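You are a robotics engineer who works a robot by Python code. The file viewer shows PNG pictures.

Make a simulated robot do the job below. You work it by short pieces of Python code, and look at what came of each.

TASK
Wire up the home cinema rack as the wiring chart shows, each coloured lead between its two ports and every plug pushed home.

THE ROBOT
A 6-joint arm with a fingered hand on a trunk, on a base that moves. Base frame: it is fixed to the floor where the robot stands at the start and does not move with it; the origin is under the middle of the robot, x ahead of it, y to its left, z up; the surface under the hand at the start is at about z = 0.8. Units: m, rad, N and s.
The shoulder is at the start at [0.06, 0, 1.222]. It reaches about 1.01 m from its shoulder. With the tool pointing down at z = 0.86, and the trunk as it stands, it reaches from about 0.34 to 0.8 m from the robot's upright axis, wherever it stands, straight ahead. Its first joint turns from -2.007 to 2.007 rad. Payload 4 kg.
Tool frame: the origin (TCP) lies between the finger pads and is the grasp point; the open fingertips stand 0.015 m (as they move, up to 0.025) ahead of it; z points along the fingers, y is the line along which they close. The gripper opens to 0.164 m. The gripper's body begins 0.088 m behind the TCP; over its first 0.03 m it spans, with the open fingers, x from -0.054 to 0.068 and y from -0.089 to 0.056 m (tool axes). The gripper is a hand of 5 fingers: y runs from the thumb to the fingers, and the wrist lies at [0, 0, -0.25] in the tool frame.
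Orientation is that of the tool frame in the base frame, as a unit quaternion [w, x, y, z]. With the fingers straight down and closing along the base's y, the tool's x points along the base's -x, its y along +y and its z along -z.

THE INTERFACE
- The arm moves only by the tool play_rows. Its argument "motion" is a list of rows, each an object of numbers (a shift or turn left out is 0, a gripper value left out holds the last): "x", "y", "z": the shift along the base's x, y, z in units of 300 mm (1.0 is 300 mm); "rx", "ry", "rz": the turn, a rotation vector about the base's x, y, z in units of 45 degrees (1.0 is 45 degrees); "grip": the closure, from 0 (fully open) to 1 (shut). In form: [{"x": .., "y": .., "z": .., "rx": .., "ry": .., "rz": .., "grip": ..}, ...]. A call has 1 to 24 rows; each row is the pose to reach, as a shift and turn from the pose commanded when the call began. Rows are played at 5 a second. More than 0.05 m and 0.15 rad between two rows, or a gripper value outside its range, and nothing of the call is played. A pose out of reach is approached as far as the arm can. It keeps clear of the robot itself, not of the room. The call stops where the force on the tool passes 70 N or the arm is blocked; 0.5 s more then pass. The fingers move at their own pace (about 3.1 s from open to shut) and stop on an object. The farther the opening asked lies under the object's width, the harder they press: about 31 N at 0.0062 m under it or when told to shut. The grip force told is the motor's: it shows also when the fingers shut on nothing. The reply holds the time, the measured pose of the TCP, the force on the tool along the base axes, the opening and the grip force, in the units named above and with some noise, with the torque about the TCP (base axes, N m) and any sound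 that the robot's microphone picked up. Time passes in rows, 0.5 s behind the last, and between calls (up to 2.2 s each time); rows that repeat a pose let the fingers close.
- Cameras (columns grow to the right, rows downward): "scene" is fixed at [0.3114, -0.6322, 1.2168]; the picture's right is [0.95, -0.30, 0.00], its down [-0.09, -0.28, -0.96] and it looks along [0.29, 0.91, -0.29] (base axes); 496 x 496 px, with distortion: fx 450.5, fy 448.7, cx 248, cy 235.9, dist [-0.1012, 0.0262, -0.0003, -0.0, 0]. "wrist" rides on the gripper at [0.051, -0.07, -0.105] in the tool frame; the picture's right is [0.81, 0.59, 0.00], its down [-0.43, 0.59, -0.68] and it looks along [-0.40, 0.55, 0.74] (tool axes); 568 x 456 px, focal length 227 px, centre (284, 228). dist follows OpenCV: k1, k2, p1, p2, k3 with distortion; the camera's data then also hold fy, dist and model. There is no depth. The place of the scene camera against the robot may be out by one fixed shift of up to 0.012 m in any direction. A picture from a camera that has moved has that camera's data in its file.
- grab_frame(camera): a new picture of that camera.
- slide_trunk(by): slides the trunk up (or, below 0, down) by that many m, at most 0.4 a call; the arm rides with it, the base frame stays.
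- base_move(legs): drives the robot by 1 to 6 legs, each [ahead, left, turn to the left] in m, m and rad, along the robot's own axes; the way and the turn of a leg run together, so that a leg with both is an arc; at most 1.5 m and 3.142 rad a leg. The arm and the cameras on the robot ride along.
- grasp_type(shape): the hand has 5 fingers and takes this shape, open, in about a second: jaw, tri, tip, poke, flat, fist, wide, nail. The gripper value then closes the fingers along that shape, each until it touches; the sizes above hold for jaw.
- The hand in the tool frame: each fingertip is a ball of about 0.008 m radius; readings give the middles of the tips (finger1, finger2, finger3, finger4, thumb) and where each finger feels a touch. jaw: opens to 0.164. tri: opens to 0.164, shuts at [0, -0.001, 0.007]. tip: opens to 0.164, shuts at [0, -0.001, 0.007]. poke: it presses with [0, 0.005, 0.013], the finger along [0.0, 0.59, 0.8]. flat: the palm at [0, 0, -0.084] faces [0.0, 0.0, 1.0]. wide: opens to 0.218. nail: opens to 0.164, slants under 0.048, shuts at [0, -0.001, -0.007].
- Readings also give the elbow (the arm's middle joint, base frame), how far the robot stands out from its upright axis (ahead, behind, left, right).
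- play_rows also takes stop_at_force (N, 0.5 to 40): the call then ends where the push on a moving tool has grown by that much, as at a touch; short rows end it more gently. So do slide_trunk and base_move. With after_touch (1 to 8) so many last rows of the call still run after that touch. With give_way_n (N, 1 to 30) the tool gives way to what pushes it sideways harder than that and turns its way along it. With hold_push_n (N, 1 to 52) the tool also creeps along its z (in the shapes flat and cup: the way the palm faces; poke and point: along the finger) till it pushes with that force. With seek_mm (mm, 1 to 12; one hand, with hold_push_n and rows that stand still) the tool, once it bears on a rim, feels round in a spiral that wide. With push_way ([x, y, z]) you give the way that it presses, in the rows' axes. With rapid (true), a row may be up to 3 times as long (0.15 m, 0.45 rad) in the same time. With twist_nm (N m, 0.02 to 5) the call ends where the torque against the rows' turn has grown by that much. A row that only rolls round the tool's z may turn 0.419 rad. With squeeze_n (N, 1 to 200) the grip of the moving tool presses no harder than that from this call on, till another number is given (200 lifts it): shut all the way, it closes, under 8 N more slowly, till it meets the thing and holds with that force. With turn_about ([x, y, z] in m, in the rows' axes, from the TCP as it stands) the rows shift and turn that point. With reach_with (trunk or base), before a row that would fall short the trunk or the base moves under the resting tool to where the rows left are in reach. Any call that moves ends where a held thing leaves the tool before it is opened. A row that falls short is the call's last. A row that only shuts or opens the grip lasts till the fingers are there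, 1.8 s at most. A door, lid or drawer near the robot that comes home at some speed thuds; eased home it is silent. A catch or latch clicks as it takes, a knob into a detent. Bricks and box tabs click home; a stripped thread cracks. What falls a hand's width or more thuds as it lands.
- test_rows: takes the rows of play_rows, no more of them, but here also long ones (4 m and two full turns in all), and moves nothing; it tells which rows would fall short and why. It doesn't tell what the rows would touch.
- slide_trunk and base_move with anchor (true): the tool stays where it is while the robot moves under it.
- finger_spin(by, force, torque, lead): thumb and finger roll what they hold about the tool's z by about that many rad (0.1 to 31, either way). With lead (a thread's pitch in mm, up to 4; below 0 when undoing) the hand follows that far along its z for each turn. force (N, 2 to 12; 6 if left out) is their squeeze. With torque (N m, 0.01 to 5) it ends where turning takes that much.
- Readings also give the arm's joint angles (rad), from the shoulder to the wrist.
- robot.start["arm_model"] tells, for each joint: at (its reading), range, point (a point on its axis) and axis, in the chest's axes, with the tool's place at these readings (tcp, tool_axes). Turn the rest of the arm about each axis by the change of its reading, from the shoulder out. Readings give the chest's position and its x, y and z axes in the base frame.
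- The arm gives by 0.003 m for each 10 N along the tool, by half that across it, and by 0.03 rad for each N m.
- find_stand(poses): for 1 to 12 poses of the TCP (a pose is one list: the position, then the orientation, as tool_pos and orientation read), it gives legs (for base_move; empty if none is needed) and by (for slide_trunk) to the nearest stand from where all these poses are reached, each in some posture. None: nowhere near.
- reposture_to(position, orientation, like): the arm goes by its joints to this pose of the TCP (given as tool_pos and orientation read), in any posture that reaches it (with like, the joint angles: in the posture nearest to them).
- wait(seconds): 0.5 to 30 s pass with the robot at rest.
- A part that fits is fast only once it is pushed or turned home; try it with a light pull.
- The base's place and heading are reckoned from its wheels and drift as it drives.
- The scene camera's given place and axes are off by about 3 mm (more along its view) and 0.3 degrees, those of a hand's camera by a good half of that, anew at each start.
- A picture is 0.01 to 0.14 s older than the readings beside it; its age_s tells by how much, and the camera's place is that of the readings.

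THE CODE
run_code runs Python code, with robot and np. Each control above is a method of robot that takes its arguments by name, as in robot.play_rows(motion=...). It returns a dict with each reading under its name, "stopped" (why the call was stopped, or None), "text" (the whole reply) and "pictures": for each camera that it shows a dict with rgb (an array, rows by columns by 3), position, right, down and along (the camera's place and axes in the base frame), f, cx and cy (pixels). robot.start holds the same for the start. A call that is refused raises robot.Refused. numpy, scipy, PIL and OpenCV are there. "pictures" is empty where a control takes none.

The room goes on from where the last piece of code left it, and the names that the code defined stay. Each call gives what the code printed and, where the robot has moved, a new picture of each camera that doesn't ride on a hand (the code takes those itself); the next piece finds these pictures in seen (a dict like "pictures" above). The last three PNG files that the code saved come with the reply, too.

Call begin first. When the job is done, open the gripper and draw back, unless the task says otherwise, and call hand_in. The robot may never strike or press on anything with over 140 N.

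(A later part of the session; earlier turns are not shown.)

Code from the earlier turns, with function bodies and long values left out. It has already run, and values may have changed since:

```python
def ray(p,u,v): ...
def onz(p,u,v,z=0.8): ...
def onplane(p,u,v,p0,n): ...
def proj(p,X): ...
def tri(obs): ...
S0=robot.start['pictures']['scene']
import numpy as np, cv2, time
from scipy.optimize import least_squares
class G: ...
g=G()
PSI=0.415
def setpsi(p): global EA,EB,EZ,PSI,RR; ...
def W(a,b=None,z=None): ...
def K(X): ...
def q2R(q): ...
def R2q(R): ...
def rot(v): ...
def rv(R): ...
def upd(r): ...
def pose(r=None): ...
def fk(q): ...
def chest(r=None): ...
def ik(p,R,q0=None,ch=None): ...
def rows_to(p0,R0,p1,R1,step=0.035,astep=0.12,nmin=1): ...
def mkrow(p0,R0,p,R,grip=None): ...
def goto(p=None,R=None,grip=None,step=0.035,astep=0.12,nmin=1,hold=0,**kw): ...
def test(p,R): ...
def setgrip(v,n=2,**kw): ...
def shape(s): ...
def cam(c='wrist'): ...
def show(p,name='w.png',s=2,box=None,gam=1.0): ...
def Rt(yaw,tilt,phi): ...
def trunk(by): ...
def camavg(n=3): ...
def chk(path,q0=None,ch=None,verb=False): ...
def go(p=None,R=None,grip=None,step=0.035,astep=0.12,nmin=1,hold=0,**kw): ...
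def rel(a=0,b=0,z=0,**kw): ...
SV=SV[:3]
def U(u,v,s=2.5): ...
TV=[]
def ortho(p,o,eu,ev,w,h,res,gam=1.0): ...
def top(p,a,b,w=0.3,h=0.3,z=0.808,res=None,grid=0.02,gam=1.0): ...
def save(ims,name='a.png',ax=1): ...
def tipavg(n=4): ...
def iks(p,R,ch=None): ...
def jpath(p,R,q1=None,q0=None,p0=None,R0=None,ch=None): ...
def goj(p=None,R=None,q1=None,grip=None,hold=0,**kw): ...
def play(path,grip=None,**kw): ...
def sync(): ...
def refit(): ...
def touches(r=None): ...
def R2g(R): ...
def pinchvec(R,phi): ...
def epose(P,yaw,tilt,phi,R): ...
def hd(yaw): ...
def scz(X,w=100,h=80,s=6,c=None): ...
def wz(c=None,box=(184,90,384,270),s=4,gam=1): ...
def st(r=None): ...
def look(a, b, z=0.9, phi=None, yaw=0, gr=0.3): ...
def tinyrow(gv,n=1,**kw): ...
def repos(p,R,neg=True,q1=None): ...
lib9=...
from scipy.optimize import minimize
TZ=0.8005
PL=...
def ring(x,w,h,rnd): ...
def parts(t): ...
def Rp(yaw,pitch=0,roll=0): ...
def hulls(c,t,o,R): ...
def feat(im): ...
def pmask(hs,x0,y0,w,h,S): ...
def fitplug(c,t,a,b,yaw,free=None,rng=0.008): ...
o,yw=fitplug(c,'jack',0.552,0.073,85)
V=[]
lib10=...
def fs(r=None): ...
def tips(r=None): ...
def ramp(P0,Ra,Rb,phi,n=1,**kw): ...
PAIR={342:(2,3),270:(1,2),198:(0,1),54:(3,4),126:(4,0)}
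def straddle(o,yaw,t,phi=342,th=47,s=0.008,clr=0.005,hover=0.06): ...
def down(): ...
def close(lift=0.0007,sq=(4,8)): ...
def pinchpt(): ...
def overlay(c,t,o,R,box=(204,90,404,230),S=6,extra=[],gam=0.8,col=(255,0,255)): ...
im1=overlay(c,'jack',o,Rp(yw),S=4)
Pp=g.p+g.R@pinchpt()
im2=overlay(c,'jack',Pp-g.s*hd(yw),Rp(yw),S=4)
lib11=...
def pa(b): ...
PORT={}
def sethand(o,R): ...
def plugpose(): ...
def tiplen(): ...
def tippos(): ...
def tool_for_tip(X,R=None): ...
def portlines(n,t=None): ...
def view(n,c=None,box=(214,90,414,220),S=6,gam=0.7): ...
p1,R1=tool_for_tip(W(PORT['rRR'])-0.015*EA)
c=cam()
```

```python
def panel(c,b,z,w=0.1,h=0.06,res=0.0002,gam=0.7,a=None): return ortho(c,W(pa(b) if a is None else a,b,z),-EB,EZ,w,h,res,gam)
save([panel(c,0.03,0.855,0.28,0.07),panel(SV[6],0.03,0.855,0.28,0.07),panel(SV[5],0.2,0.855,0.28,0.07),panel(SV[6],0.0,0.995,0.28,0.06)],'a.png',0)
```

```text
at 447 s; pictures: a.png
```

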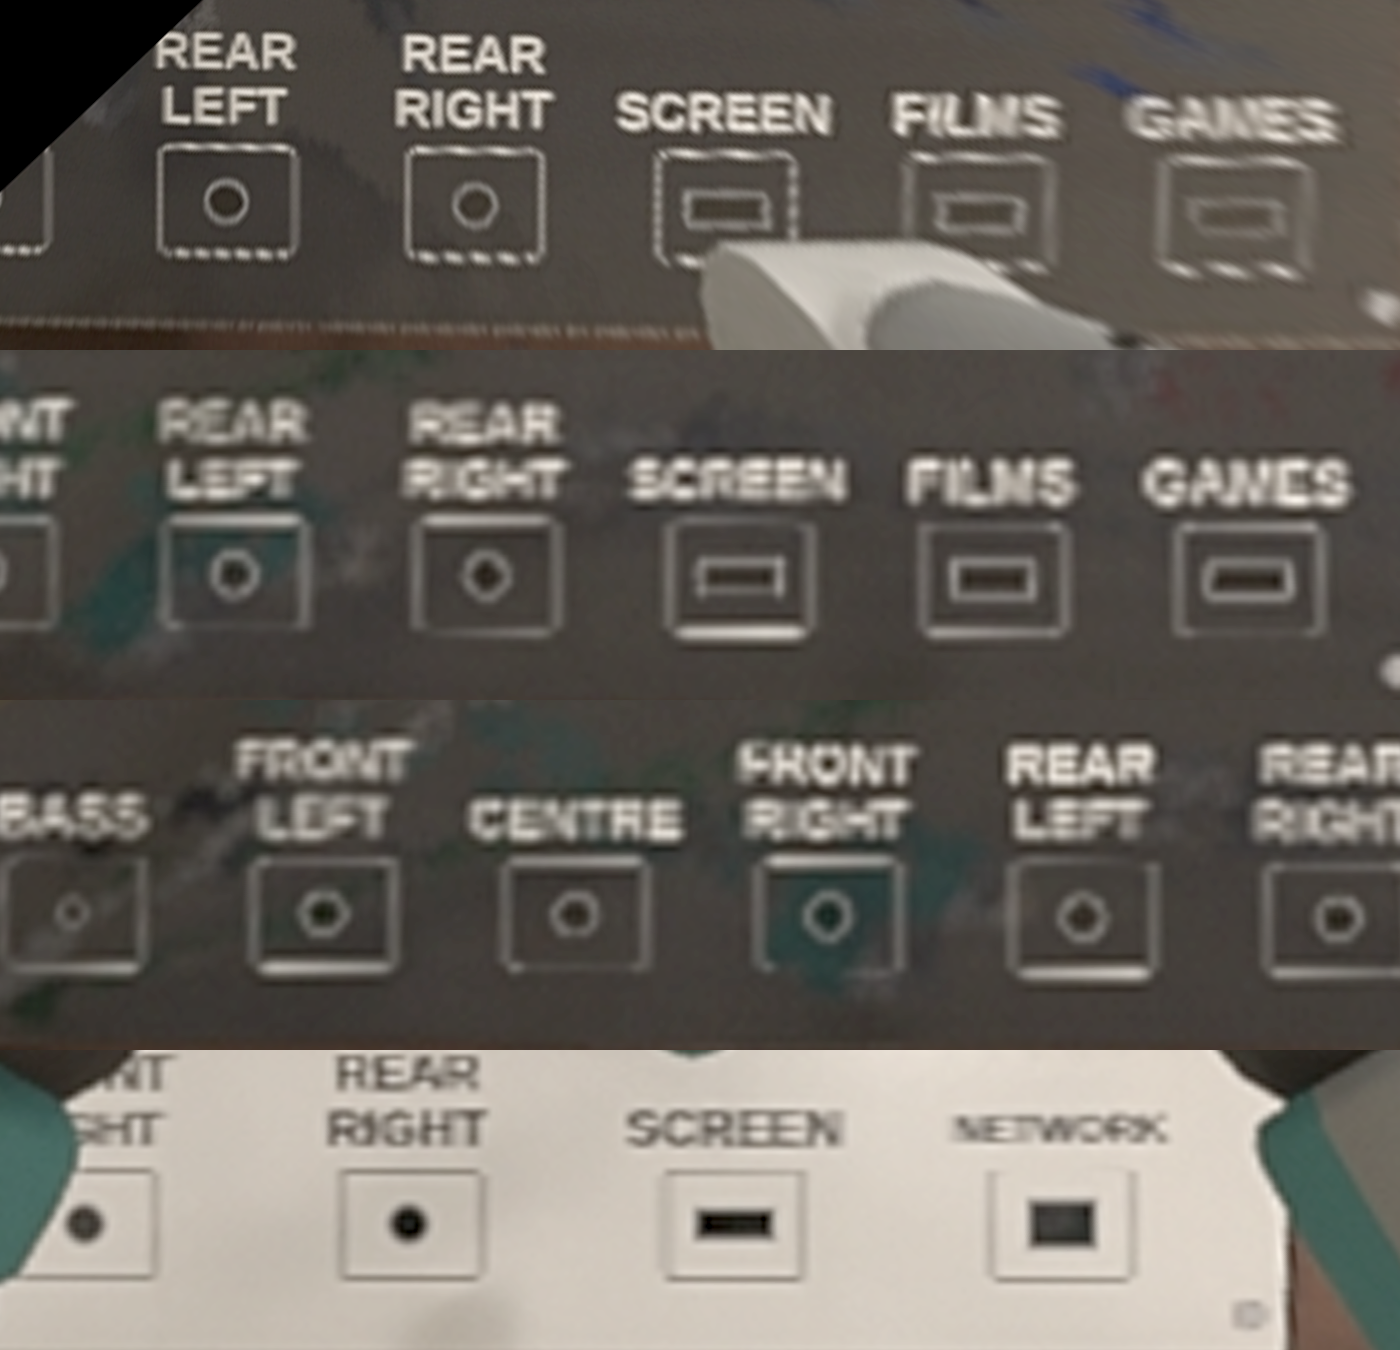

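```python
lib12=r'''
PORT.setdefault('cNET',np.array([0.8186,-0.3235,0.9905]));PORT.setdefault('sub',np.array([0.842,0.545,0.875]))
def ptype(n): return 'rca' if n in('rBASS','sub') else 'hdmi' if n[1:] in('SCREEN','FILMS','GAMES','VID') else 'rj' if 'NET' in n else 'jack'
_T={}
def ptempl(t,dark,res=0.00025):
    if (t,dark) in _T: return _T[t,dark]
    w,h=int(.034/res),int(.026/res);S=4;im=np.zeros((h*S,w*S),np.float32);cx,cy=w*S/2-.5,h*S/2-.5;k=S/res
    def rect(a,b,v,th): cv2.rectangle(im,(int(round(cx-a/2*k)),int(round(cy-b/2*k))),(int(round(cx+a/2*k)),int(round(cy+b/2*k))),v,th)
    rect(.028,.0215,1,int(.001*k))
    hw,hh={'jack':(.0068,)*2,'rca':(.004,)*2,'hdmi':(.0148,.0052),'rj':(.0124,.0088)}[t]
    if t in('jack','rca'):
        if dark: cv2.circle(im,(int(round(cx)),int(round(cy))),int((hw/2+.0008)*k),1,int(.0013*k))
        else: cv2.circle(im,(int(round(cx)),int(round(cy))),int(hw/2*k),2,-1)
    elif dark: rect(hw+.0016,hh+.0016,1,int(.0013*k))
    else: rect(hw,hh,2,-1)
    im=cv2.GaussianBlur(cv2.resize(im,(w,h),interpolation=cv2.INTER_AREA),(0,0),2.2)
    im=im-cv2.GaussianBlur(im,(0,0),10)
    _T[t,dark]=im if dark else -im;return _T[t,dark]
def detect(c,n,rng=0.010,res=0.00025):
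    X=W(PORT[n]);uv=proj(c,X)
    if (X-c['position'])@c['along']<0.04 or not(8<uv[0]<560 and 8<uv[1]<448): return None
    im=ortho(c,X,-EB,EZ,.034+2*rng,.026+2*rng,res).astype(np.float32).mean(2)
    im=np.log(im+25);im=cv2.GaussianBlur(im,(0,0),1.0)-cv2.GaussianBlur(im,(0,0),10);im=np.clip(im,-.5,.35)
    T=ptempl(ptype(n),n[0] in 'rc' or n=='sub');M=cv2.matchTemplate(im,T,cv2.TM_CCOEFF_NORMED)
    _,q,_,(x,y)=cv2.minMaxLoc(M)
    if not(0<x<M.shape[1]-1 and 0<y<M.shape[0]-1): return None
    x+=.5*(M[y,x-1]-M[y,x+1])/(M[y,x-1]-2*M[y,x]+M[y,x+1]);xi=int(round(x));y+=.5*(M[y-1,xi]-M[y+1,xi])/(M[y-1,xi]-2*M[y,xi]+M[y+1,xi])
    du=(x+T.shape[1]/2-im.shape[1]/2)*res;dv=-(y+T.shape[0]/2-im.shape[0]/2)*res
    return proj(c,X-du*EB+dv*EZ),q,(-du,dv)
'''
open('lib.py','a').write(lib12);exec(lib12)
print(K(tri([(SV[3],*U(589,645)),(S0,543/3,622/3)])[0]),K(tri([(SV[8],*U(827,431)),(S0,1265/3,682/3)])[0]))
PORT['sub']=K(tri([(SV[3],*U(589,645)),(S0,543/3,622/3)])[0])
IMS=SV+TV+[c];OB=[]
for i,im in enumerate(IMS):
    s_=''
    for n in PORT:
        d=detect(im,n)
        if d and d[1]>0.55: OB.append((i,n,d[0]));s_+=' %s(%.2f %.1f %.1f)'%(n,d[1],d[2][0]*1e3,d[2][1]*1e3)
    print(i,s_)
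```

```text
[0.8206 0.5376 0.8792] [ 0.7965 -0.319   0.9918]
0  rBASS(0.62 0.1 2.5) rFL(0.60 0.2 2.2) rC(0.67 0.7 1.8) rFR(0.65 0.8 1.9) rRL(0.73 0.9 1.0) rRR(0.68 0.9 1.3) rSCREEN(0.73 1.1 0.3) rFILMS(0.66 0.7 0.4) rGAMES(0.70 0.4 -0.4) pRL(0.86 -0.2 1.4) pFL(0.79 -0.1 1.0) pC(0.88 0.5 0.7) pFR(0.88 0.6 0.7) pRR(0.82 0.5 0.1) pSCREEN(0.90 0.6 -0.0) pNET(0.83 0.3 -0.1) sVID(0.61 1.1 -1.3)
1  rBASS(0.74 1.3 1.2) rFL(0.76 1.3 0.4) rC(0.79 1.4 0.4) rFR(0.81 1.4 0.5) rRL(0.72 1.2 0.5) rRR(0.76 1.1 0.1) pRL(0.87 0.7 0.2) pFL(0.87 0.7 0.2) pC(0.89 1.0 0.1)
2  rFL(0.82 0.8 1.6) rC(0.77 1.0 1.6) rFR(0.76 1.0 1.5) rRL(0.75 0.9 0.8) rRR(0.78 0.7 0.6) rSCREEN(0.84 0.3 0.6) rFILMS(0.73 -0.2 0.5) rGAMES(0.73 -0.8 0.2) pC(0.91 0.8 1.1) pFR(0.94 0.6 1.0) pRR(0.93 0.1 0.9) pSCREEN(0.83 -0.1 0.9)
3  rBASS(0.75 0.8 -0.4) rFL(0.58 0.5 -0.6)
4  rBASS(0.75 2.5 0.4) rFL(0.82 2.3 0.5) rC(0.71 2.0 0.5) rFR(0.75 1.5 0.2) rRL(0.75 1.2 -0.2) pRL(0.85 1.8 0.7) pFL(0.88 1.3 0.8) pC(0.64 1.1 0.6) pSCREEN(0.75 -0.5 0.2)
5  rBASS(0.70 1.9 2.2) rFL(0.78 1.9 2.4) rC(0.78 1.9 2.5) rFR(0.74 1.8 2.5) rRL(0.71 1.5 2.2) rRR(0.84 1.1 2.0) rSCREEN(0.79 0.7 2.0) rFILMS(0.73 0.2 1.8) pFL(0.89 1.4 2.5) pC(0.90 1.6 2.5) pFR(0.94 1.3 2.5) pRR(0.93 0.6 2.5)
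6  rFR(0.86 1.4 0.5) rRL(0.76 1.4 0.5) rRR(0.76 1.3 0.2) rSCREEN(0.71 1.1 0.2) rFILMS(0.84 1.0 -0.3) rGAMES(0.83 0.6 -0.2) pFR(0.72 1.1 0.2) pRR(0.92 0.9 0.1) pSCREEN(0.91 1.0 0.0) pNET(0.90 0.5 -0.0)
7  rSCREEN(0.74 0.6 1.9) rFILMS(0.78 0.9 1.7) rGAMES(0.82 1.0 1.7) pNET(0.91 0.9 1.3) cVID(0.80 0.4 0.7) sVID(0.91 1.1 1.0)
8  rGAMES(0.83 0.8 0.4) cVID(0.81 0.2 0.3) sVID(0.89 0.9 -0.0) cNET(0.81 0.1 0.3)
9 
10 
11  rFR(0.82 0.7 2.7) rRL(0.83 0.8 2.5) rRR(0.79 0.8 2.1) rSCREEN(0.66 0.8 1.7)
12  rBASS(0.81 1.7 1.8) rFL(0.77 1.6 1.5)
13  rRL(0.83 2.6 4.7) rRR(0.80 3.5 4.3) rSCREEN(0.69 4.0 3.9) rFILMS(0.66 4.3 3.5) rGAMES(0.67 4.7 3.1) sVID(0.73 2.8 1.3)
at 447 s; pictures: none, as the robot has not moved
```

```python
lib13=r'''
def cmod(c,dt=np.zeros(3),dr=np.zeros(3),wt=np.zeros(3),wr=np.zeros(3),fsc=0):
    Rc=np.stack([c['right'],c['down'],c['along']],1);o=dict(c)
    o['position']=c['position']+Rc@dt+wt;Rc=rot(wr)@Rc@rot(dr);o['right'],o['down'],o['along']=Rc.T;o['f']=c['f']*(1+fsc);return o
'''
open('lib.py','a').write(lib13);exec(lib13)
def layout(x):
    a0,sl,rb,rs,rz,pb,ps,pz,pda,cda,sda,cb,cnb,sb,tilt=x;L={}
    for i,n in enumerate(['BASS','FL','C','FR','RL','RR','SCREEN','FILMS','GAMES']):
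        b=rb-rs*i;L['r'+n]=[a0+sl*b,b,rz+tilt*b]
    for i,n in enumerate(['RL','FL','C','FR','RR','SCREEN','NET']):
        b=pb-ps*i;L['p'+n]=[a0+pda+sl*b,b,pz+tilt*b]
    L['cVID']=[a0+cda+sl*cb,cb,pz+tilt*cb];L['cNET']=[a0+cda+sl*cnb,cnb,pz+tilt*cnb];L['sVID']=[a0+sda+sl*sb,sb,rz+tilt*sb]
    return {k:np.array(v) for k,v in L.items()}
def BA(IMS,OB,x0=None):
    x0=np.array([.8198,.006,.3241,.05054,.8445,.3172,.065,.990,0,0,0,-.2329,-.3235,-.2788,0]);n=len(IMS)
    def f(v):
        L=layout(x0+v[:15]*1e-3);m=v[15:22]*1e-3;e=v[22:].reshape(n,6)*1e-3
        cs=[cmod(c,m[:3],m[3:6],e[i,:3],e[i,3:],m[6]) for i,c in enumerate(IMS)]
        r=[(proj(cs[i],W(L[k]))-uv)/0.15 for i,k,uv in OB if k in L]
        return np.r_[np.concatenate(r),(e[:,:3]/.0007).ravel(),(e[:,3:]/.0013).ravel(),m[:3]/.002,m[3:6]/.003,m[6]/.001,v[8:11]/1.0,v[14]/1.]
    s=least_squares(f,np.zeros(22+6*n),loss='soft_l1')
    sd=np.sqrt(np.diag(np.linalg.inv(s.jac.T@s.jac)))
    print('rms px',np.sqrt(np.mean(s.fun[:2*len(OB)]**2))*.15);print('layout',x0+s.x[:15]*1e-3,sd[:15].round(2));print('mount',s.x[15:22].round(2),sd[15:22].round(2))
    print(np.c_[K(s.x[22:].reshape(n,6)[:,:3]),K(s.x[22:].reshape(n,6)[:,3:])].round(1))
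    return x0+s.x[:15]*1e-3,s.x[15:22]*1e-3
LX,MT=BA(IMS,OB)
```

```text
rms px 0.08725225061819006
layout [ 0.8197  0.0078  0.3254  0.0506  0.8459  0.318   0.065   0.9912  0.0001  0.0002  0.0002 -0.2321 -0.322  -0.2771 -0.0001] [1.45 1.27 0.43 0.07 1.83 0.46 0.1  1.78 0.34 0.7  0.22 0.74 0.93 0.8  0.74]
mount [-0.69  1.46  0.72  2.46  2.35 -1.67 -0.08] [0.46 1.47 1.73 2.17 1.18 0.93 0.97]
[[-0.4  0.5  0.5 -0.1 -0.  -0.3]
 [-0.8  0.   0.3 -0.1 -0.2 -0.4]
 [ 0.3 -0.1 -0.4  0.   0.4  1.3]
 [ 0.1  0.2  0.5 -0.  -0.4  0.1]
 [ 0.6 -0.4 -0.2 -0.7 -0.2 -1.6]
 [ 0.5 -0.5 -1.7  0.9  0.6 -0.2]
 [-0.  -0.1  0.4 -0.2 -0.2 -0.2]
 [-0.4 -0.1 -0.5  0.2  0.6  0.3]
 [ 0.8  0.8 -0.2  0.6 -0.2  0.1]
 [-0.   0.  -0.  -0.   0.   0. ]
 [-0.  -0.  -0.  -0.  -0.   0. ]
 [-0.3  0.7  0.1 -0.1  0.1  0.4]
 [ 0.2  0.   0.3 -0.2 -0.4  0.2]
 [-0.7 -1.3  0.  -0.7  0.2  0.4]]
at 447 s; pictures: none, as the robot has not moved
```

```python
for k,v in layout(LX).items(): PORT[k]=v
PORT['sub']=np.array([0.84,0.545,0.877])
lib14=r'''
def pa(b): return LX[0]+LX[1]*b
_az=np.radians(126);_el=np.radians(42.6)
_al=np.array([np.cos(_az)*np.sin(_el),np.sin(_az)*np.sin(_el),np.cos(_el)]);_ri=np.array([np.sin(_az),-np.cos(_az),0])
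CR0=np.stack([_ri,np.cross(_al,_ri),_al],1);CP0=np.array([0.0509,-0.0701,-0.105])
CP=CP0+CR0@MT[:3];CR=CR0@rot(MT[3:6])
def camat(c,p,R):
    o=dict(c);o['position']=p+R@CP;o['right'],o['down'],o['along']=(R@CR).T;return o
def toolof(c):
    R=np.stack([c['right'],c['down'],c['along']],1)@CR.T;return c['position']-R@CP,R
g.off=np.zeros(3);g.offr=np.zeros(3);g.hist=[]
def rawcam():
    return robot.grab_frame(camera='wrist')['pictures']['wrist']
def cam(c='wrist'):
    p=robot.grab_frame(camera=c)['pictures'][c]
    if c!='wrist': return p
    o=cmod(p,MT[:3],MT[3:6]);o['raw']=p;return o
def locate(c=None,names=None,rng=0.008,verb=True,wide=1.0):
    """camera fixed against the rack; sets g.off (map minus commanded)"""
    c=c or cam();c0=camat(c,g.p+g.off,rot(g.offr)@g.R);ob=[]
    for n in names or PORT:
        if n=='sub' and not getattr(g,'subok',0) and names is None: continue
        if np.linalg.norm(W(PORT[n])-c0['position'])>0.4: continue
        d=detect(c0,n,rng)
        if d and d[1]>0.6: ob.append((n,d[0],d[1]))
    if not ob: print('no ports seen');return c0
    c1=camat(c,g.p,g.R);Rm=np.stack([c['right'],c['down'],c['along']],1);r0=rv(Rm@(g.R@CR).T)
    def f(v):
        cc=cmod(c1,wt=v[:3],wr=v[3:])
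        return np.r_[np.concatenate([(proj(cc,W(PORT[n]))-uv)/0.15 for n,uv,q in ob]),(cc['position']-c['position']-getattr(g,'bias',np.zeros(3)))/(.0015*wide),(v[3:]-r0)/np.array([.002,.002,.002*wide])]
    s=least_squares(f,np.r_[np.zeros(3),r0],loss='soft_l1');cc=cmod(c1,wt=s.x[:3],wr=s.x[3:])
    p,R=toolof(cc);g.off=p-g.p;g.offr=rv(R@g.R.T);g.hist.append((c.get('raw'),ob));g.lastbias=cc['position']-c['position']
    if verb: print('loc',[o[0] for o in ob],'off',(K(g.off)*1e3).round(1),'rot',(K(g.offr)*1e3).round(1),'vs reading',(K(g.lastbias)*1e3).round(1),'res %.2f'%(np.abs(s.fun[:2*len(ob)]).max()*.15))
    return cc
def truepose(): return g.p+g.off,rot(g.offr)@g.R
def plugpose():
    p,R=truepose();return p+R@g.ho,R@g.hR
def tool_for_tip(X,R=None):
    R=Rp(np.degrees(-LX[1])) if R is None else R
    Rm=R@g.hR.T;return X-R[:,0]*tiplen()-Rm@g.ho-g.off,rot(-g.offr)@Rm
def view(n,c=None,box=(214,90,414,220),S=6,gam=0.7):
    c=camat(c or cam(),*truepose());o,R=plugpose();return overlay(c,g.t,o,R,box,S,portlines(n) if n else [],gam)
def portlines(n,t=None):
    X=W(PORT[n]);m=PL[t or g.t];M=Rp(0)
    return [X+ring(0,m['pw']+.001,m['ph']+.001,m['rnd'])@M.T,X+ring(0,.028,.0215,0)@M.T]
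def tippos():
    o,R=plugpose();return o+R[:,0]*tiplen()
'''
open('lib.py','a').write('\nLX=np.array(%r);MT=np.array(%r)\n'%(LX.tolist(),MT.tolist())+lib14);exec(lib14)
print(CR0,rv(CR0))
c=cam();locate(c)
save(view('rRR',c,box=(224,100,374,270),S=6),'a.png')
```

```text
[[ 0.809  -0.4327 -0.3979]
 [ 0.5878  0.5955  0.5476]
 [ 0.     -0.6769  0.7361]] [-0.7184 -0.2334  0.5987]
loc ['rRL', 'rRR', 'rSCREEN', 'rFILMS', 'rGAMES'] off [-2.1  0.8  0. ] rot [-0.9  3.1  2.9] vs reading [-0.6 -1.2  0. ] res 0.07
at 449 s; pictures: a.png
```

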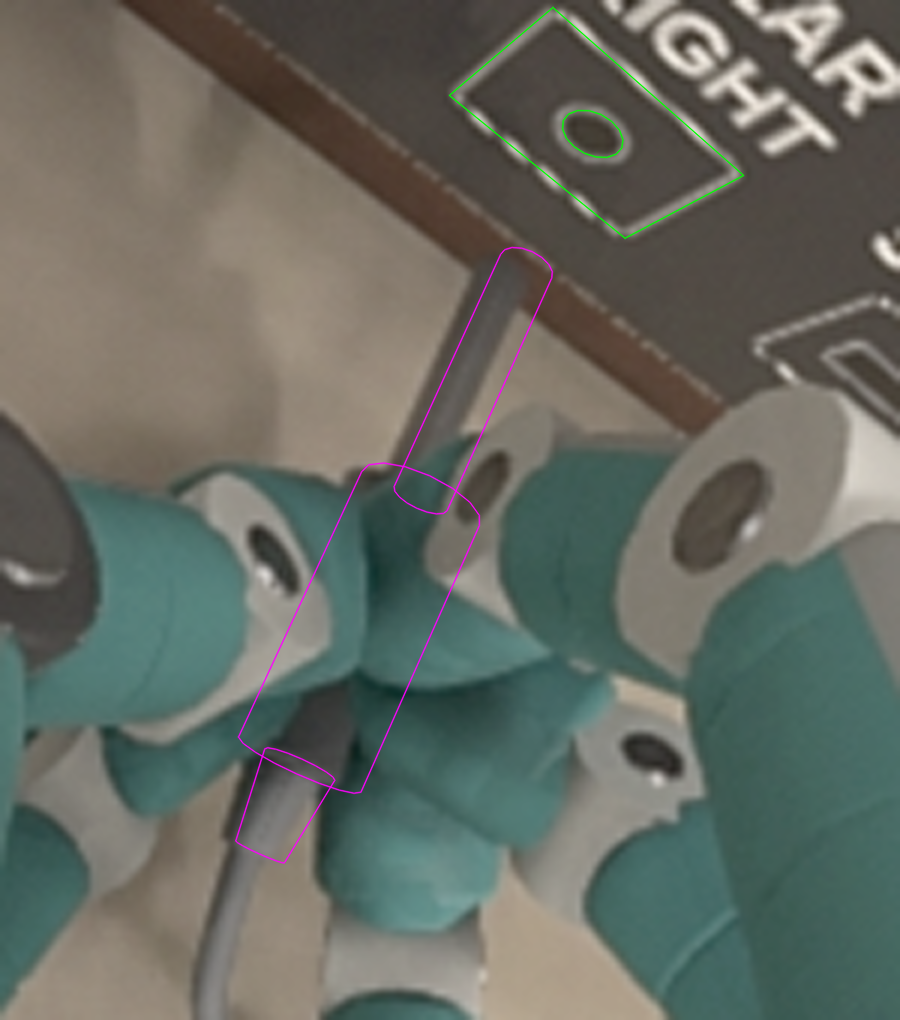

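```python
lib15=r'''
def fithand(pts,box,S,sig=(0.0012,0.001,0.001,0.04,0.06,0.04)):
    """pts: (point in plug frame, x, y in the zoomed picture)"""
    c=camat({'f':227.4,'cx':284.,'cy':228.},np.zeros(3),np.eye(3));o0,R0=g.ho.copy(),g.hR.copy();pv=np.array([g.s,0,0])
    def ps(v):
        R=R0@rot(v[3:]);return o0+R0@(pv+v[:3])-R@pv,R
    def f(v):
        o,R=ps(v)
        return np.r_[np.concatenate([(proj(c,o+R@np.array(P,float))-(np.array([x,y])+.5)/S-box[:2])/0.4 for P,x,y in pts]),v/np.array([sig[0],sig[1],sig[2],sig[3],sig[4],sig[5]])]
    s=least_squares(f,np.zeros(6));g.ho,g.hR=ps(s.x)
    print('shift mm',(s.x[:3]*1e3).round(1),'roll,down,left deg',np.degrees(s.x[3:]).round(1),'res',(s.fun[:2*len(pts)]*.4).round(1))
def aim(n,gap,db=0,dz=0,R=None,hold=2,**kw):
    p1,R1=tool_for_tip(W(PORT[n]+[-gap,db,dz]),R);return go(p1,R1,step=0.01,hold=hold,**kw)
def tipinfo(n):
    o,R=plugpose();x=K(R[:,0]);print('tip rel. port mm',((K(tippos())-PORT[n])*1e3).round(1),'yaw %.1f pitch %.1f'%(np.degrees(np.arctan2(x[1],x[0])),np.degrees(np.arcsin(x[2]))))
def push(d,F,step=0.001):
    p0,R0=g.p.copy(),g.R.copy();res=g.res
    r=go(p0+d*EA,step=step,stop_at_force=F)
    if r['stopped']:
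        adv=(pose()[0]-p0-getattr(g,'rb',np.zeros(3)))@EA;g.p=p0+adv*EA;g.R=R0
    print('went %.1f'%((g.p-p0)@EA*1e3),'F',K(r['force']).round(1),[r[k] for k in r if 'sound' in k]);return r
def meanF(t=1.0):
    r=upd(robot.wait(seconds=t));return K(r.get('mean force',r['force']))
'''
open('lib.py','a').write(lib15);exec(lib15)
fithand([((0.059,0,0),500,277),((-0.010,0,0),250,848),((0,0,0),289,775)],(224,100),6)
aim('rRR',0.006);c=cam();locate(c);tipinfo('rRR');aim('rRR',0.005);c=cam();locate(c);tipinfo('rRR')
v1=view('rRR',c,box=(224,100,374,270),S=5)
r=push(0.014,2.0);print(r['text'][-400:]);print(meanF())
c=cam();locate(c);tipinfo('rRR')
save([v1,view('rRR',c,box=(224,100,374,270),S=5)],'a.png')
```

```text
shift mm [-0.6  0.8 -0.9] roll,down,left deg [-0.  -2.2  2. ] res [ 0.1  0.1  0.1  1.2 -0.1 -1.3]
loc ['rFR', 'rRL', 'rRR'] off [-2.1  0.3 -0.2] rot [-0.1 -4.1 -2.4] vs reading [-0.1  0.5 -0.2] res 0.17
tip rel. port mm [-5.9 -0.8  0.1] yaw -0.7 pitch 0.4
loc ['rRL', 'rRR'] off [-2.5  0.6 -0.5] rot [0.7 3.7 4.1] vs reading [ 0.9 -0.4  0.3] res 0.03
tip rel. port mm [-5.5  0.7 -0.6] yaw -0.1 pitch -0.4
STOP: stopped in row 15: the force on the tool changed by as much as was asked; the commanded pose now lies on the row's line, as far along as the tool got
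went 13.1 F [-2.1 -0.4  0.6] []
eft (down, up): [-0.827, 0.163]
robot x, y, heading: [0.0018, -0.0013, 0.402]
stands out: [0.802, 0.333, 0.308, 0.314]
chest position: [0.0027, 0.0024, 1.2985]
chest axes: [[0.9189, 0.3945, -0.0019], [-0.3945, 0.9189, -0.0012], [0.0013, 0.0019, 1.0]]
stopped in row 15: the force on the tool changed by as much as was asked; the commanded pose now lies on the row's line, as far along as the tool got
[-1.2861 -0.4387  1.21  ]
loc ['rFR', 'rRL', 'rRR'] off [-1.2  0.6 -1. ] rot [-0.8  2.9  1.8] vs reading [ 0.4  0.8 -0. ] res 0.05
tip rel. port mm [ 8.9  0.6 -1.1] yaw -0.2 pitch -0.4
at 458 s; pictures: scene, a.png
```

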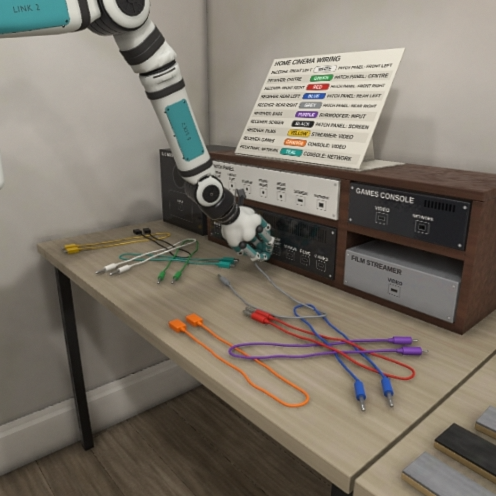

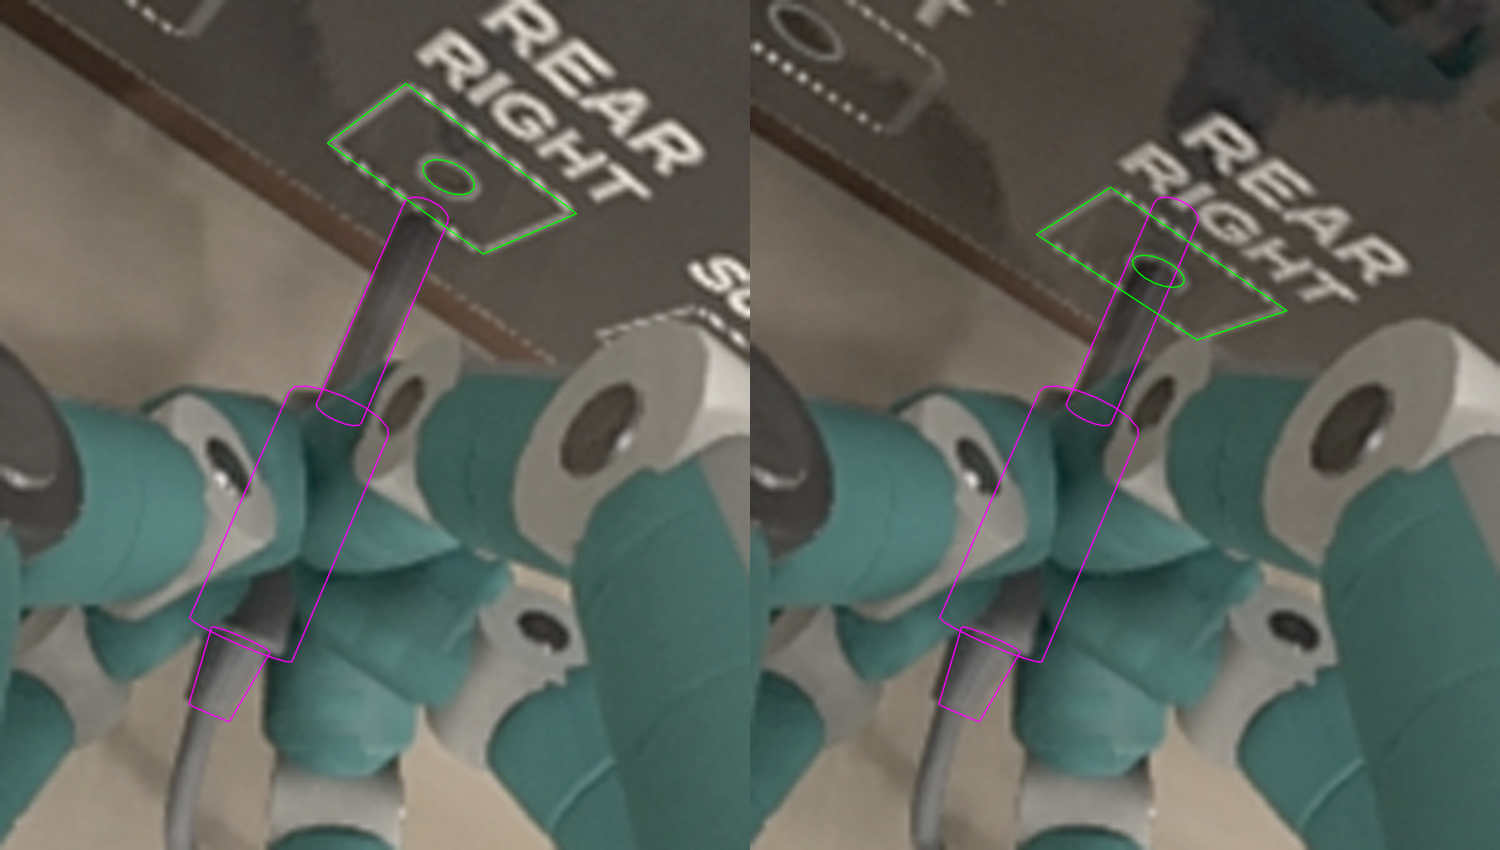

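```python
rel(z=0.0007,b=-0.0003,hold=1);print(meanF())
for i in range(7):
    r=push(0.003,6.0);print(meanF(0.6),[k for k in r if k not in g.last])
    if r['stopped']:break
print(r['text']);c=cam();locate(c);tipinfo('rRR');fs()
save([view('rRR',c,box=(224,100,374,270),S=5),scz(W(PORT['rRR']),80,80,8)],'a.png')
```

```text
[-0.7592 -0.4086  0.29  ]
went 3.0 F [-4.5 -1.5  1.3] []
[-4.1925  0.0332  0.96  ] ["joints allow a turn about the tool's z of"]
went 3.0 F [-8.2  0.5  1. ] []
[-8.3239  0.0067  1.48  ] ["joints allow a turn about the tool's z of"]
went 3.0 F [-12.8  -0.    2.6] []
[-12.2669  -0.4853   4.1   ] ["joints allow a turn about the tool's z of"]
went 3.0 F [-14.4  -0.1   4. ] []
[-14.0337  -0.1549   4.8   ] ["joints allow a turn about the tool's z of"]
went 3.0 F [-14.5  -0.7   5.1] []
[-14.042   -0.7195   4.74  ] ["joints allow a turn about the tool's z of"]
went 3.0 F [-12.6  -0.4   4.8] []
[-13.5007  -0.4334   4.65  ] ["joints allow a turn about the tool's z of"]
went 3.0 F [-11.6  -0.    5.6] []
[-12.5436  -0.3197   6.01  ] ["joints allow a turn about the tool's z of"]
time: 473.8
tool_pos: [0.6961, 0.3847, 0.8569]
orientation: [-0.126, 0.927, 0.029, 0.352]
force: [-10.6, -4.7, 5.6]
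moment: [-0.06, 0.16, 0.0]
opening: 0.0181
grip_force: 15.6
shape: jaw
fingertips: [[0.0092, -0.0035, 0.0019], [0.0031, 0.0056, 0.0019], [-0.0035, 0.014, 0.0044], [-0.0119, -0.0083, 0.0035], [-0.0004, -0.0089, 0.0028]]
touch: [-, -, -, [-0.0088, -0.0052, 0.0084], -]
joint angles: [-0.148, 1.23, 0.0, 1.438, 0.417, -0.309, 1.613]
elbow: [0.349, 0.2067, 1.3806]
joints allow a turn about the tool's z of: [1.396, -4.538]
trunk travel left (down, up): [-0.827, 0.163]
robot x, y, heading: [0.0018, -0.0013, 0.402]
stands out: [0.817, 0.333, 0.308, 0.314]
chest position: [-0.0001, 0.0021, 1.2995]
chest axes: [[0.9189, 0.3945, -0.0004], [-0.3945, 0.9189, -0.0011], [-0.0001, 0.0011, 1.0]]
no ports seen
tip rel. port mm [29.9  0.3 -0.4] yaw -0.2 pitch -0.4
op 0.0181 gf 15.4 R [10.  6. 14. 15.  9.] z [2. 2. 4. 4. 3.] ang [ -21.   61.  104. -145.  -93.] F [-12.5  -0.3   6. ] {3: [-9, -6, 9]}
at 475 s; pictures: scene, a.png
```

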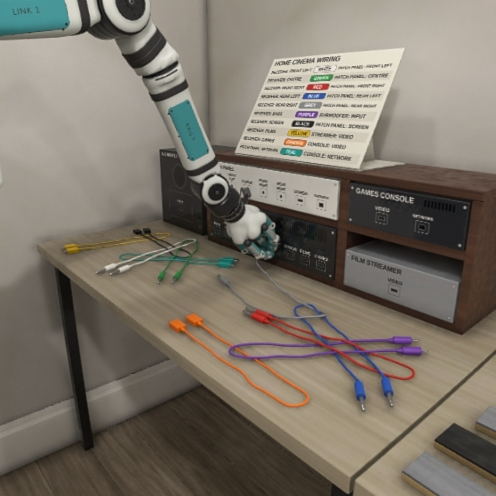

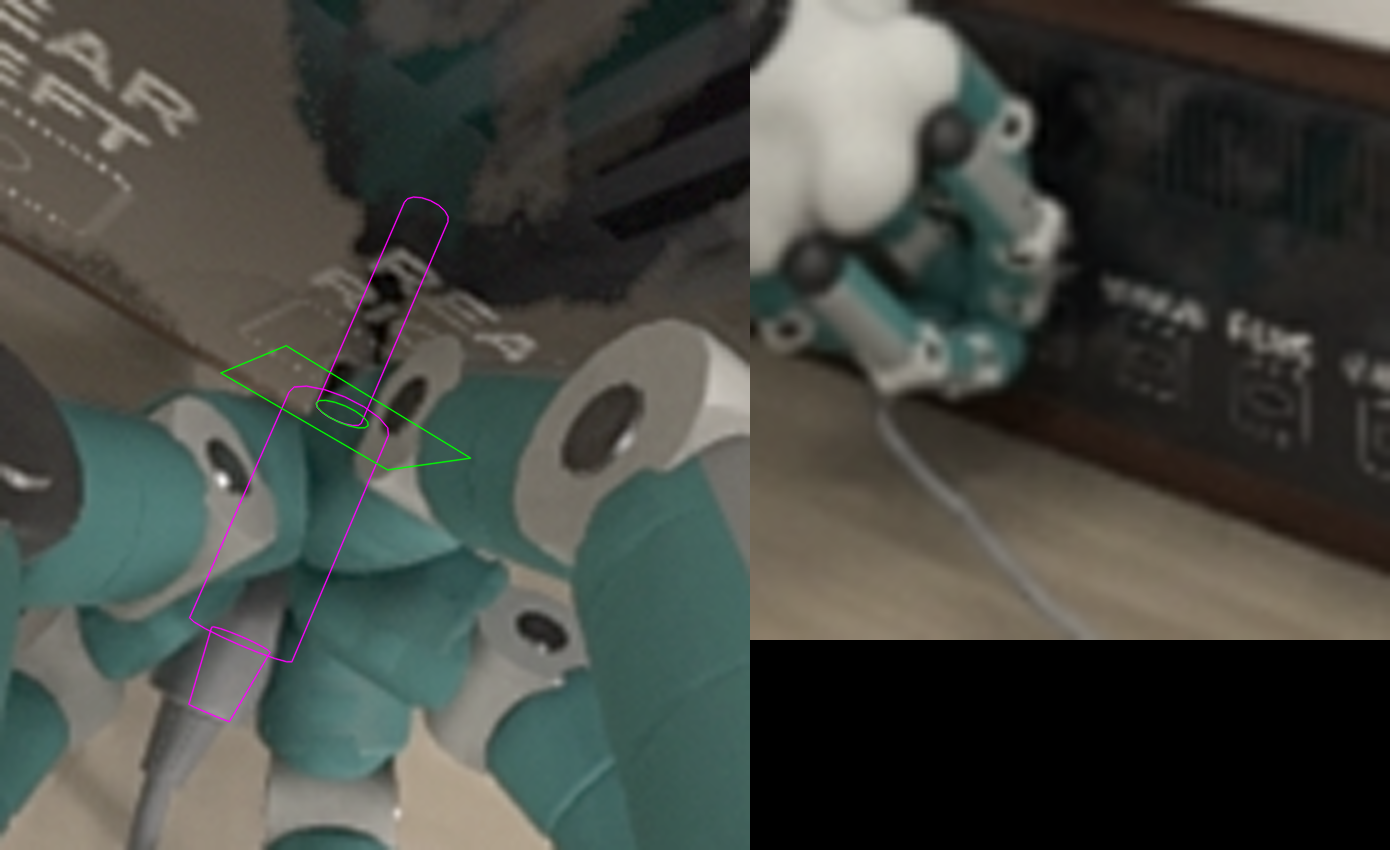

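```python
for i in range(3):
    rel(a=-0.002,hold=1);print(meanF(0.6))
setgrip(1.0,1,squeeze_n=6);setgrip(1.0,1,squeeze_n=2);fs();print(meanF(0.6))
v1=view('rRR',box=(224,100,374,270),S=4)
setgrip(R2g(0.022),3);fs()
rel(a=-0.015,z=0.004,hold=1);setgrip(R2g(0.034),3);fs();rel(a=-0.012,z=0.004,hold=2)
c=cam();cc=locate(c)
X=W(PORT['rRR'])
save([v1,overlay(cc,'jack',X-(0.062-0.017)*EA,Rp(0),(224,100,374,270),5,portlines('rRR')),scz(X,80,80,7)],'a.png')
```

```text
[-9.7826 -0.1046  5.36  ]
[-5.392  -0.8043  3.56  ]
[-1.5137 -1.005   4.95  ]
op 0.0068 gf 2.6 R [10. 13. 16. 17.  9.] z [7. 5. 5. 6. 7.] ang [  -7.   54.  106. -151.  -91.] F [-0.3  0.1  4.2] {2: [-6, 11, 6], 3: [-12, -2, 7]}
[-0.3484  0.3502  4.73  ]
op 0.028 gf 0.0 R [21. 22. 24. 21. 22.] z [6. 6. 7. 6. 7.] ang [ -19.   53.  127. -161.  -91.] F [-1.8 -0.2  0. ] {0: [42, -14, -2], 2: [-14, 13, 5]}
op 0.0514 gf 0.1 R [33. 33. 34. 33. 34.] z [7. 7. 7. 7. 7.] ang [ -18.   54.  128. -161.  -89.] F [ 0.1 -0.2  0. ] {}
loc ['rFR', 'rRL'] off [-1.9  1.7 -1.2] rot [-1.1  2.2  1.5] vs reading [ 0.1 -0.2 -0.2] res 0.01
at 490 s; pictures: scene, a.png
```

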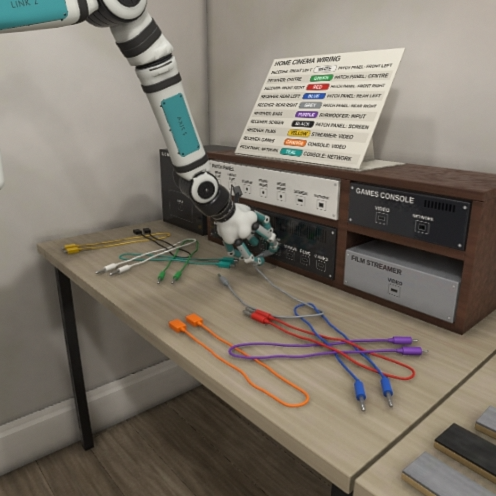

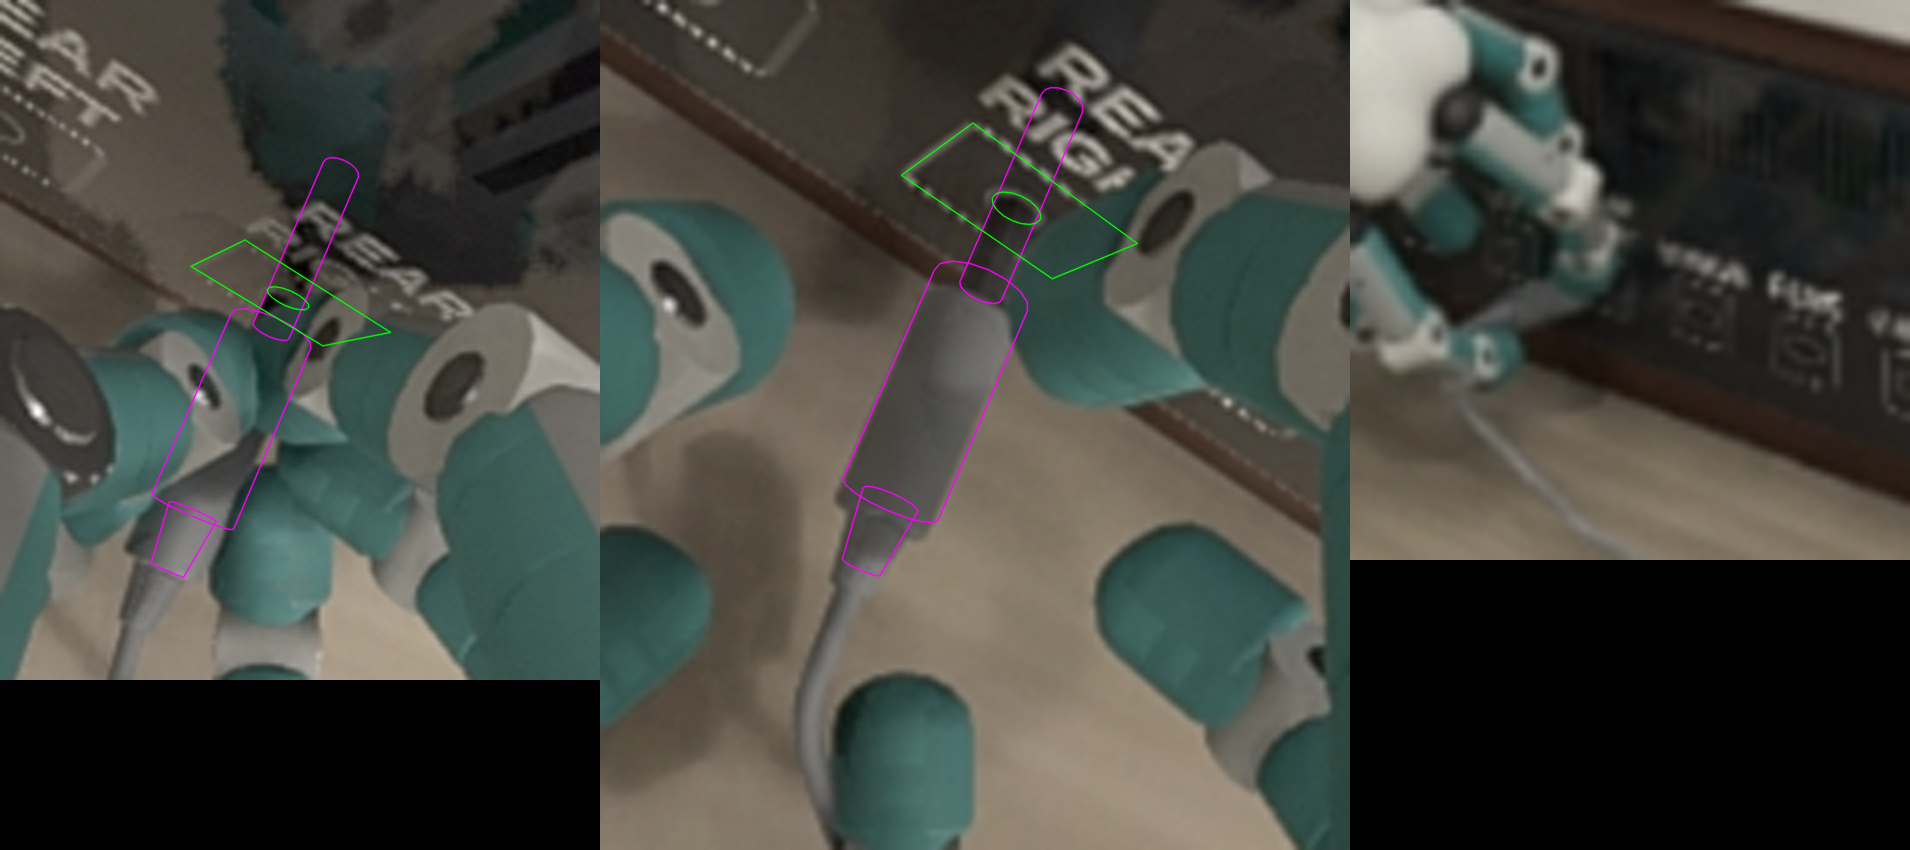

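```python
lib16=r'''
def snd(r):
    base={'stopped','time','tool_pos','orientation','force','mean force','moment','opening','grip_force','shape','fingertips','touch','joint angles','elbow','trunk travel left (down, up)','robot x, y, heading','stands out','chest position','chest axes','text','pictures',"joints allow a turn about the tool's z of"}
    return {k:r[k] for k in r if k not in base}
def fpush(total,Fmax,step=0.001,k=0.00035,lim=0.008,verb=True,stall=None):
    """push along the port's axis in steps, nulling side forces"""
    lat=np.zeros(2);d=0;F=np.zeros(3);log=[]
    while d<total-1e-6:
        c=np.clip(np.where(np.abs(F[1:])>0.35,F[1:],0)*k,-.0009,.0009);c=np.clip(lat+c,-lim,lim)-lat;lat+=c
        s=step if np.abs(F[1:]).max()<2.0 else step*0.3
        r=play([(g.p+W(s,c[0],c[1]),g.R)]*6);d+=s;F=K(r['mean force']);x=snd(r)
        log.append('%.0f:%.1f/%.1f/%.1f%s'%(d*1e3,-F[0],F[1],F[2],x or ''))
        if -F[0]>Fmax or r['stopped'] or x: break
    if verb: print(' '.join(log),'lat',(lat*1e3).round(1))
    return r,F,d
def pinch_to(P,R,th=None,phi=None,**kw):
    """P in map coordinates"""
    p1,R1=epose(P,np.degrees(-LX[1]),th or g.th,phi or g.phi,R);return go(p1-g.off,R1,**kw)
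'''
open('lib.py','a').write(lib16);exec(lib16)
P=X-(0.047+0.0095)*EA
pinch_to(P-0.003*EA,0.034,hold=1,step=0.01)
P0=g.p+g.R@pinchvec(0.034,342)
for Ra,Rb in [(0.034,0.029),(0.029,0.024),(0.024,0.020),(0.020,0.0165)]: ramp(P0,Ra,Rb,342,squeeze_n=2)
upd(robot.wait(seconds=0.5));fs();c=cam();cc=locate(c)
v1=overlay(cc,'jack',X-0.047*EA,Rp(0),(224,100,374,270),4,portlines('rRR'))
r,F,d=fpush(0.016,14);fs()
save([v1,wz(None,(224,100,374,270),4,0.7),scz(X,80,80,7)],'a.png')
```

```text
op 0.0224 gf 2.4 R [15. 16. 16. 17. 17.] z [5. 5. 5. 5. 4.] ang [ -19.   53.  127. -162.  -91.] F [ 0.  -0.4 -0.1] {2: [-12, 8, 8]}
loc ['rFR', 'rRL', 'rRR'] off [-1.1  1.5 -1.4] rot [-0.2  4.3  1.8] vs reading [0.2 0.2 0.1] res 0.15
1:0.4/-0.6/-0.2 2:0.9/0.2/0.3 3:0.8/0.1/0.3 4:0.7/-0.2/0.2 5:1.0/-0.1/0.1 6:1.1/-0.2/0.5 7:2.5/-0.1/0.7 8:3.4/-0.2/0.7 9:3.9/-0.4/0.8 10:5.2/0.3/0.8 11:6.7/-0.6/0.8 12:7.4/-0.5/1.4 13:6.3/-0.0/0.9 14:6.3/0.8/0.7 15:7.4/-0.2/1.3 16:7.2/0.1/0.8 lat [-0.4  3. ]
op 0.0228 gf 1.8 R [15. 16. 18. 19. 17.] z [5. 5. 6. 5. 4.] ang [ -19.   53.  129. -164.  -91.] F [-7.2  0.1  0.8] {2: [-11, 10, 12], 3: [-17, -1, 13]}
at 518 s; pictures: scene, a.png
```

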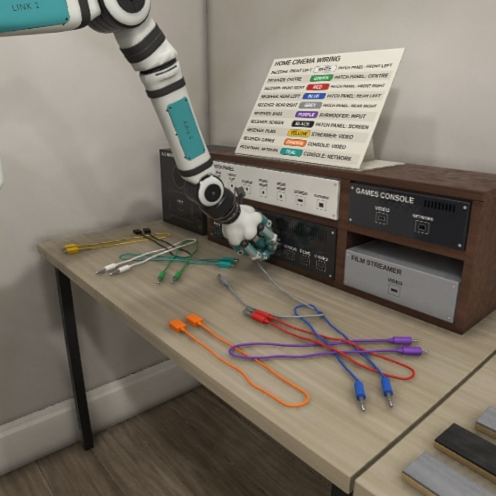

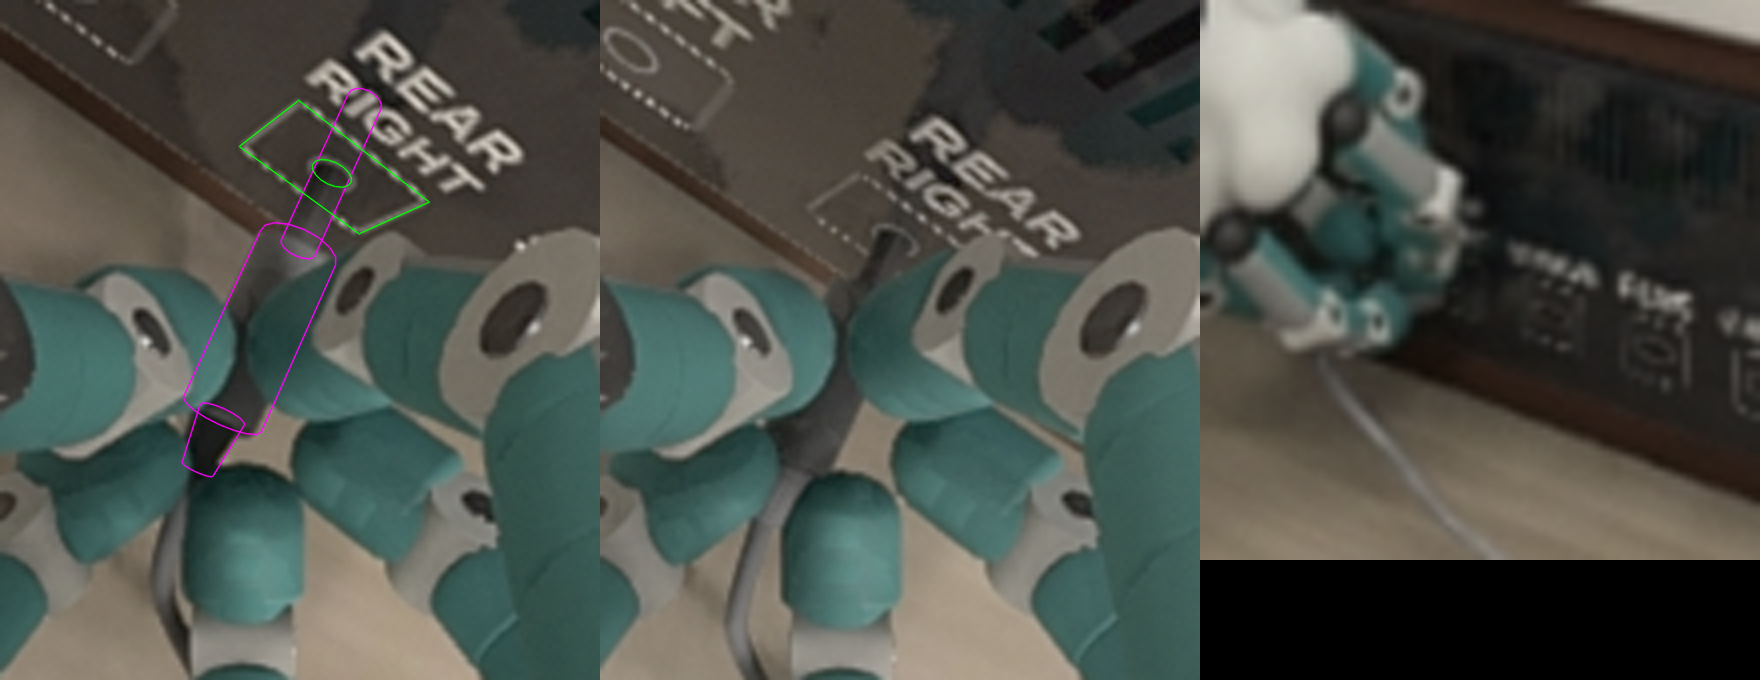

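```python
r,F,d=fpush(0.022,18);fs();print(r['text'][-300:])
save([wz(None,(224,100,374,270),4,0.7),scz(X,80,80,7)],'a.png')
```

```text
1:8.5/0.2/1.3 2:8.5/0.0/1.0 3:9.1/-0.2/1.0 4:9.4/-0.3/0.9 5:9.4/0.6/1.0 6:9.1/1.2/1.3 7:1.1/0.1/1.1 8:1.5/-0.2/1.0 9:0.8/-0.5/1.1 10:1.4/0.2/0.9 11:0.9/0.1/0.8 12:0.6/-0.5/0.4 13:0.9/0.4/0.8 14:0.9/0.6/0.6 15:1.7/-0.1/1.0 16:2.1/0.8/0.8 17:3.7/-0.1/1.6 18:2.8/-0.2/0.6 19:4.8/-1.4/1.9 20:5.5/0.3/2.4 20:5.8/-0.3/1.3 21:6.6/-0.6/1.1 22:8.4/0.0/2.6 lat [0.2 8. ]
op 0.0217 gf 1.5 R [10. 16. 15. 17. 17.] z [2. 5. 5. 6. 4.] ang [ -22.   53.  127. -163.  -91.] F [-8.4  0.   2.6] {0: [31, -10, -4]}
ut the tool's z of: [1.222, -4.712]
trunk travel left (down, up): [-0.827, 0.163]
robot x, y, heading: [0.0018, -0.0013, 0.402]
stands out: [0.823, 0.333, 0.308, 0.314]
chest position: [0.0006, 0.0024, 1.2993]
chest axes: [[0.9189, 0.3945, -0.0011], [-0.3945, 0.9189, -0.0012], [0.0005, 0.0015, 1.0]]
at 548 s; pictures: scene, a.png
```

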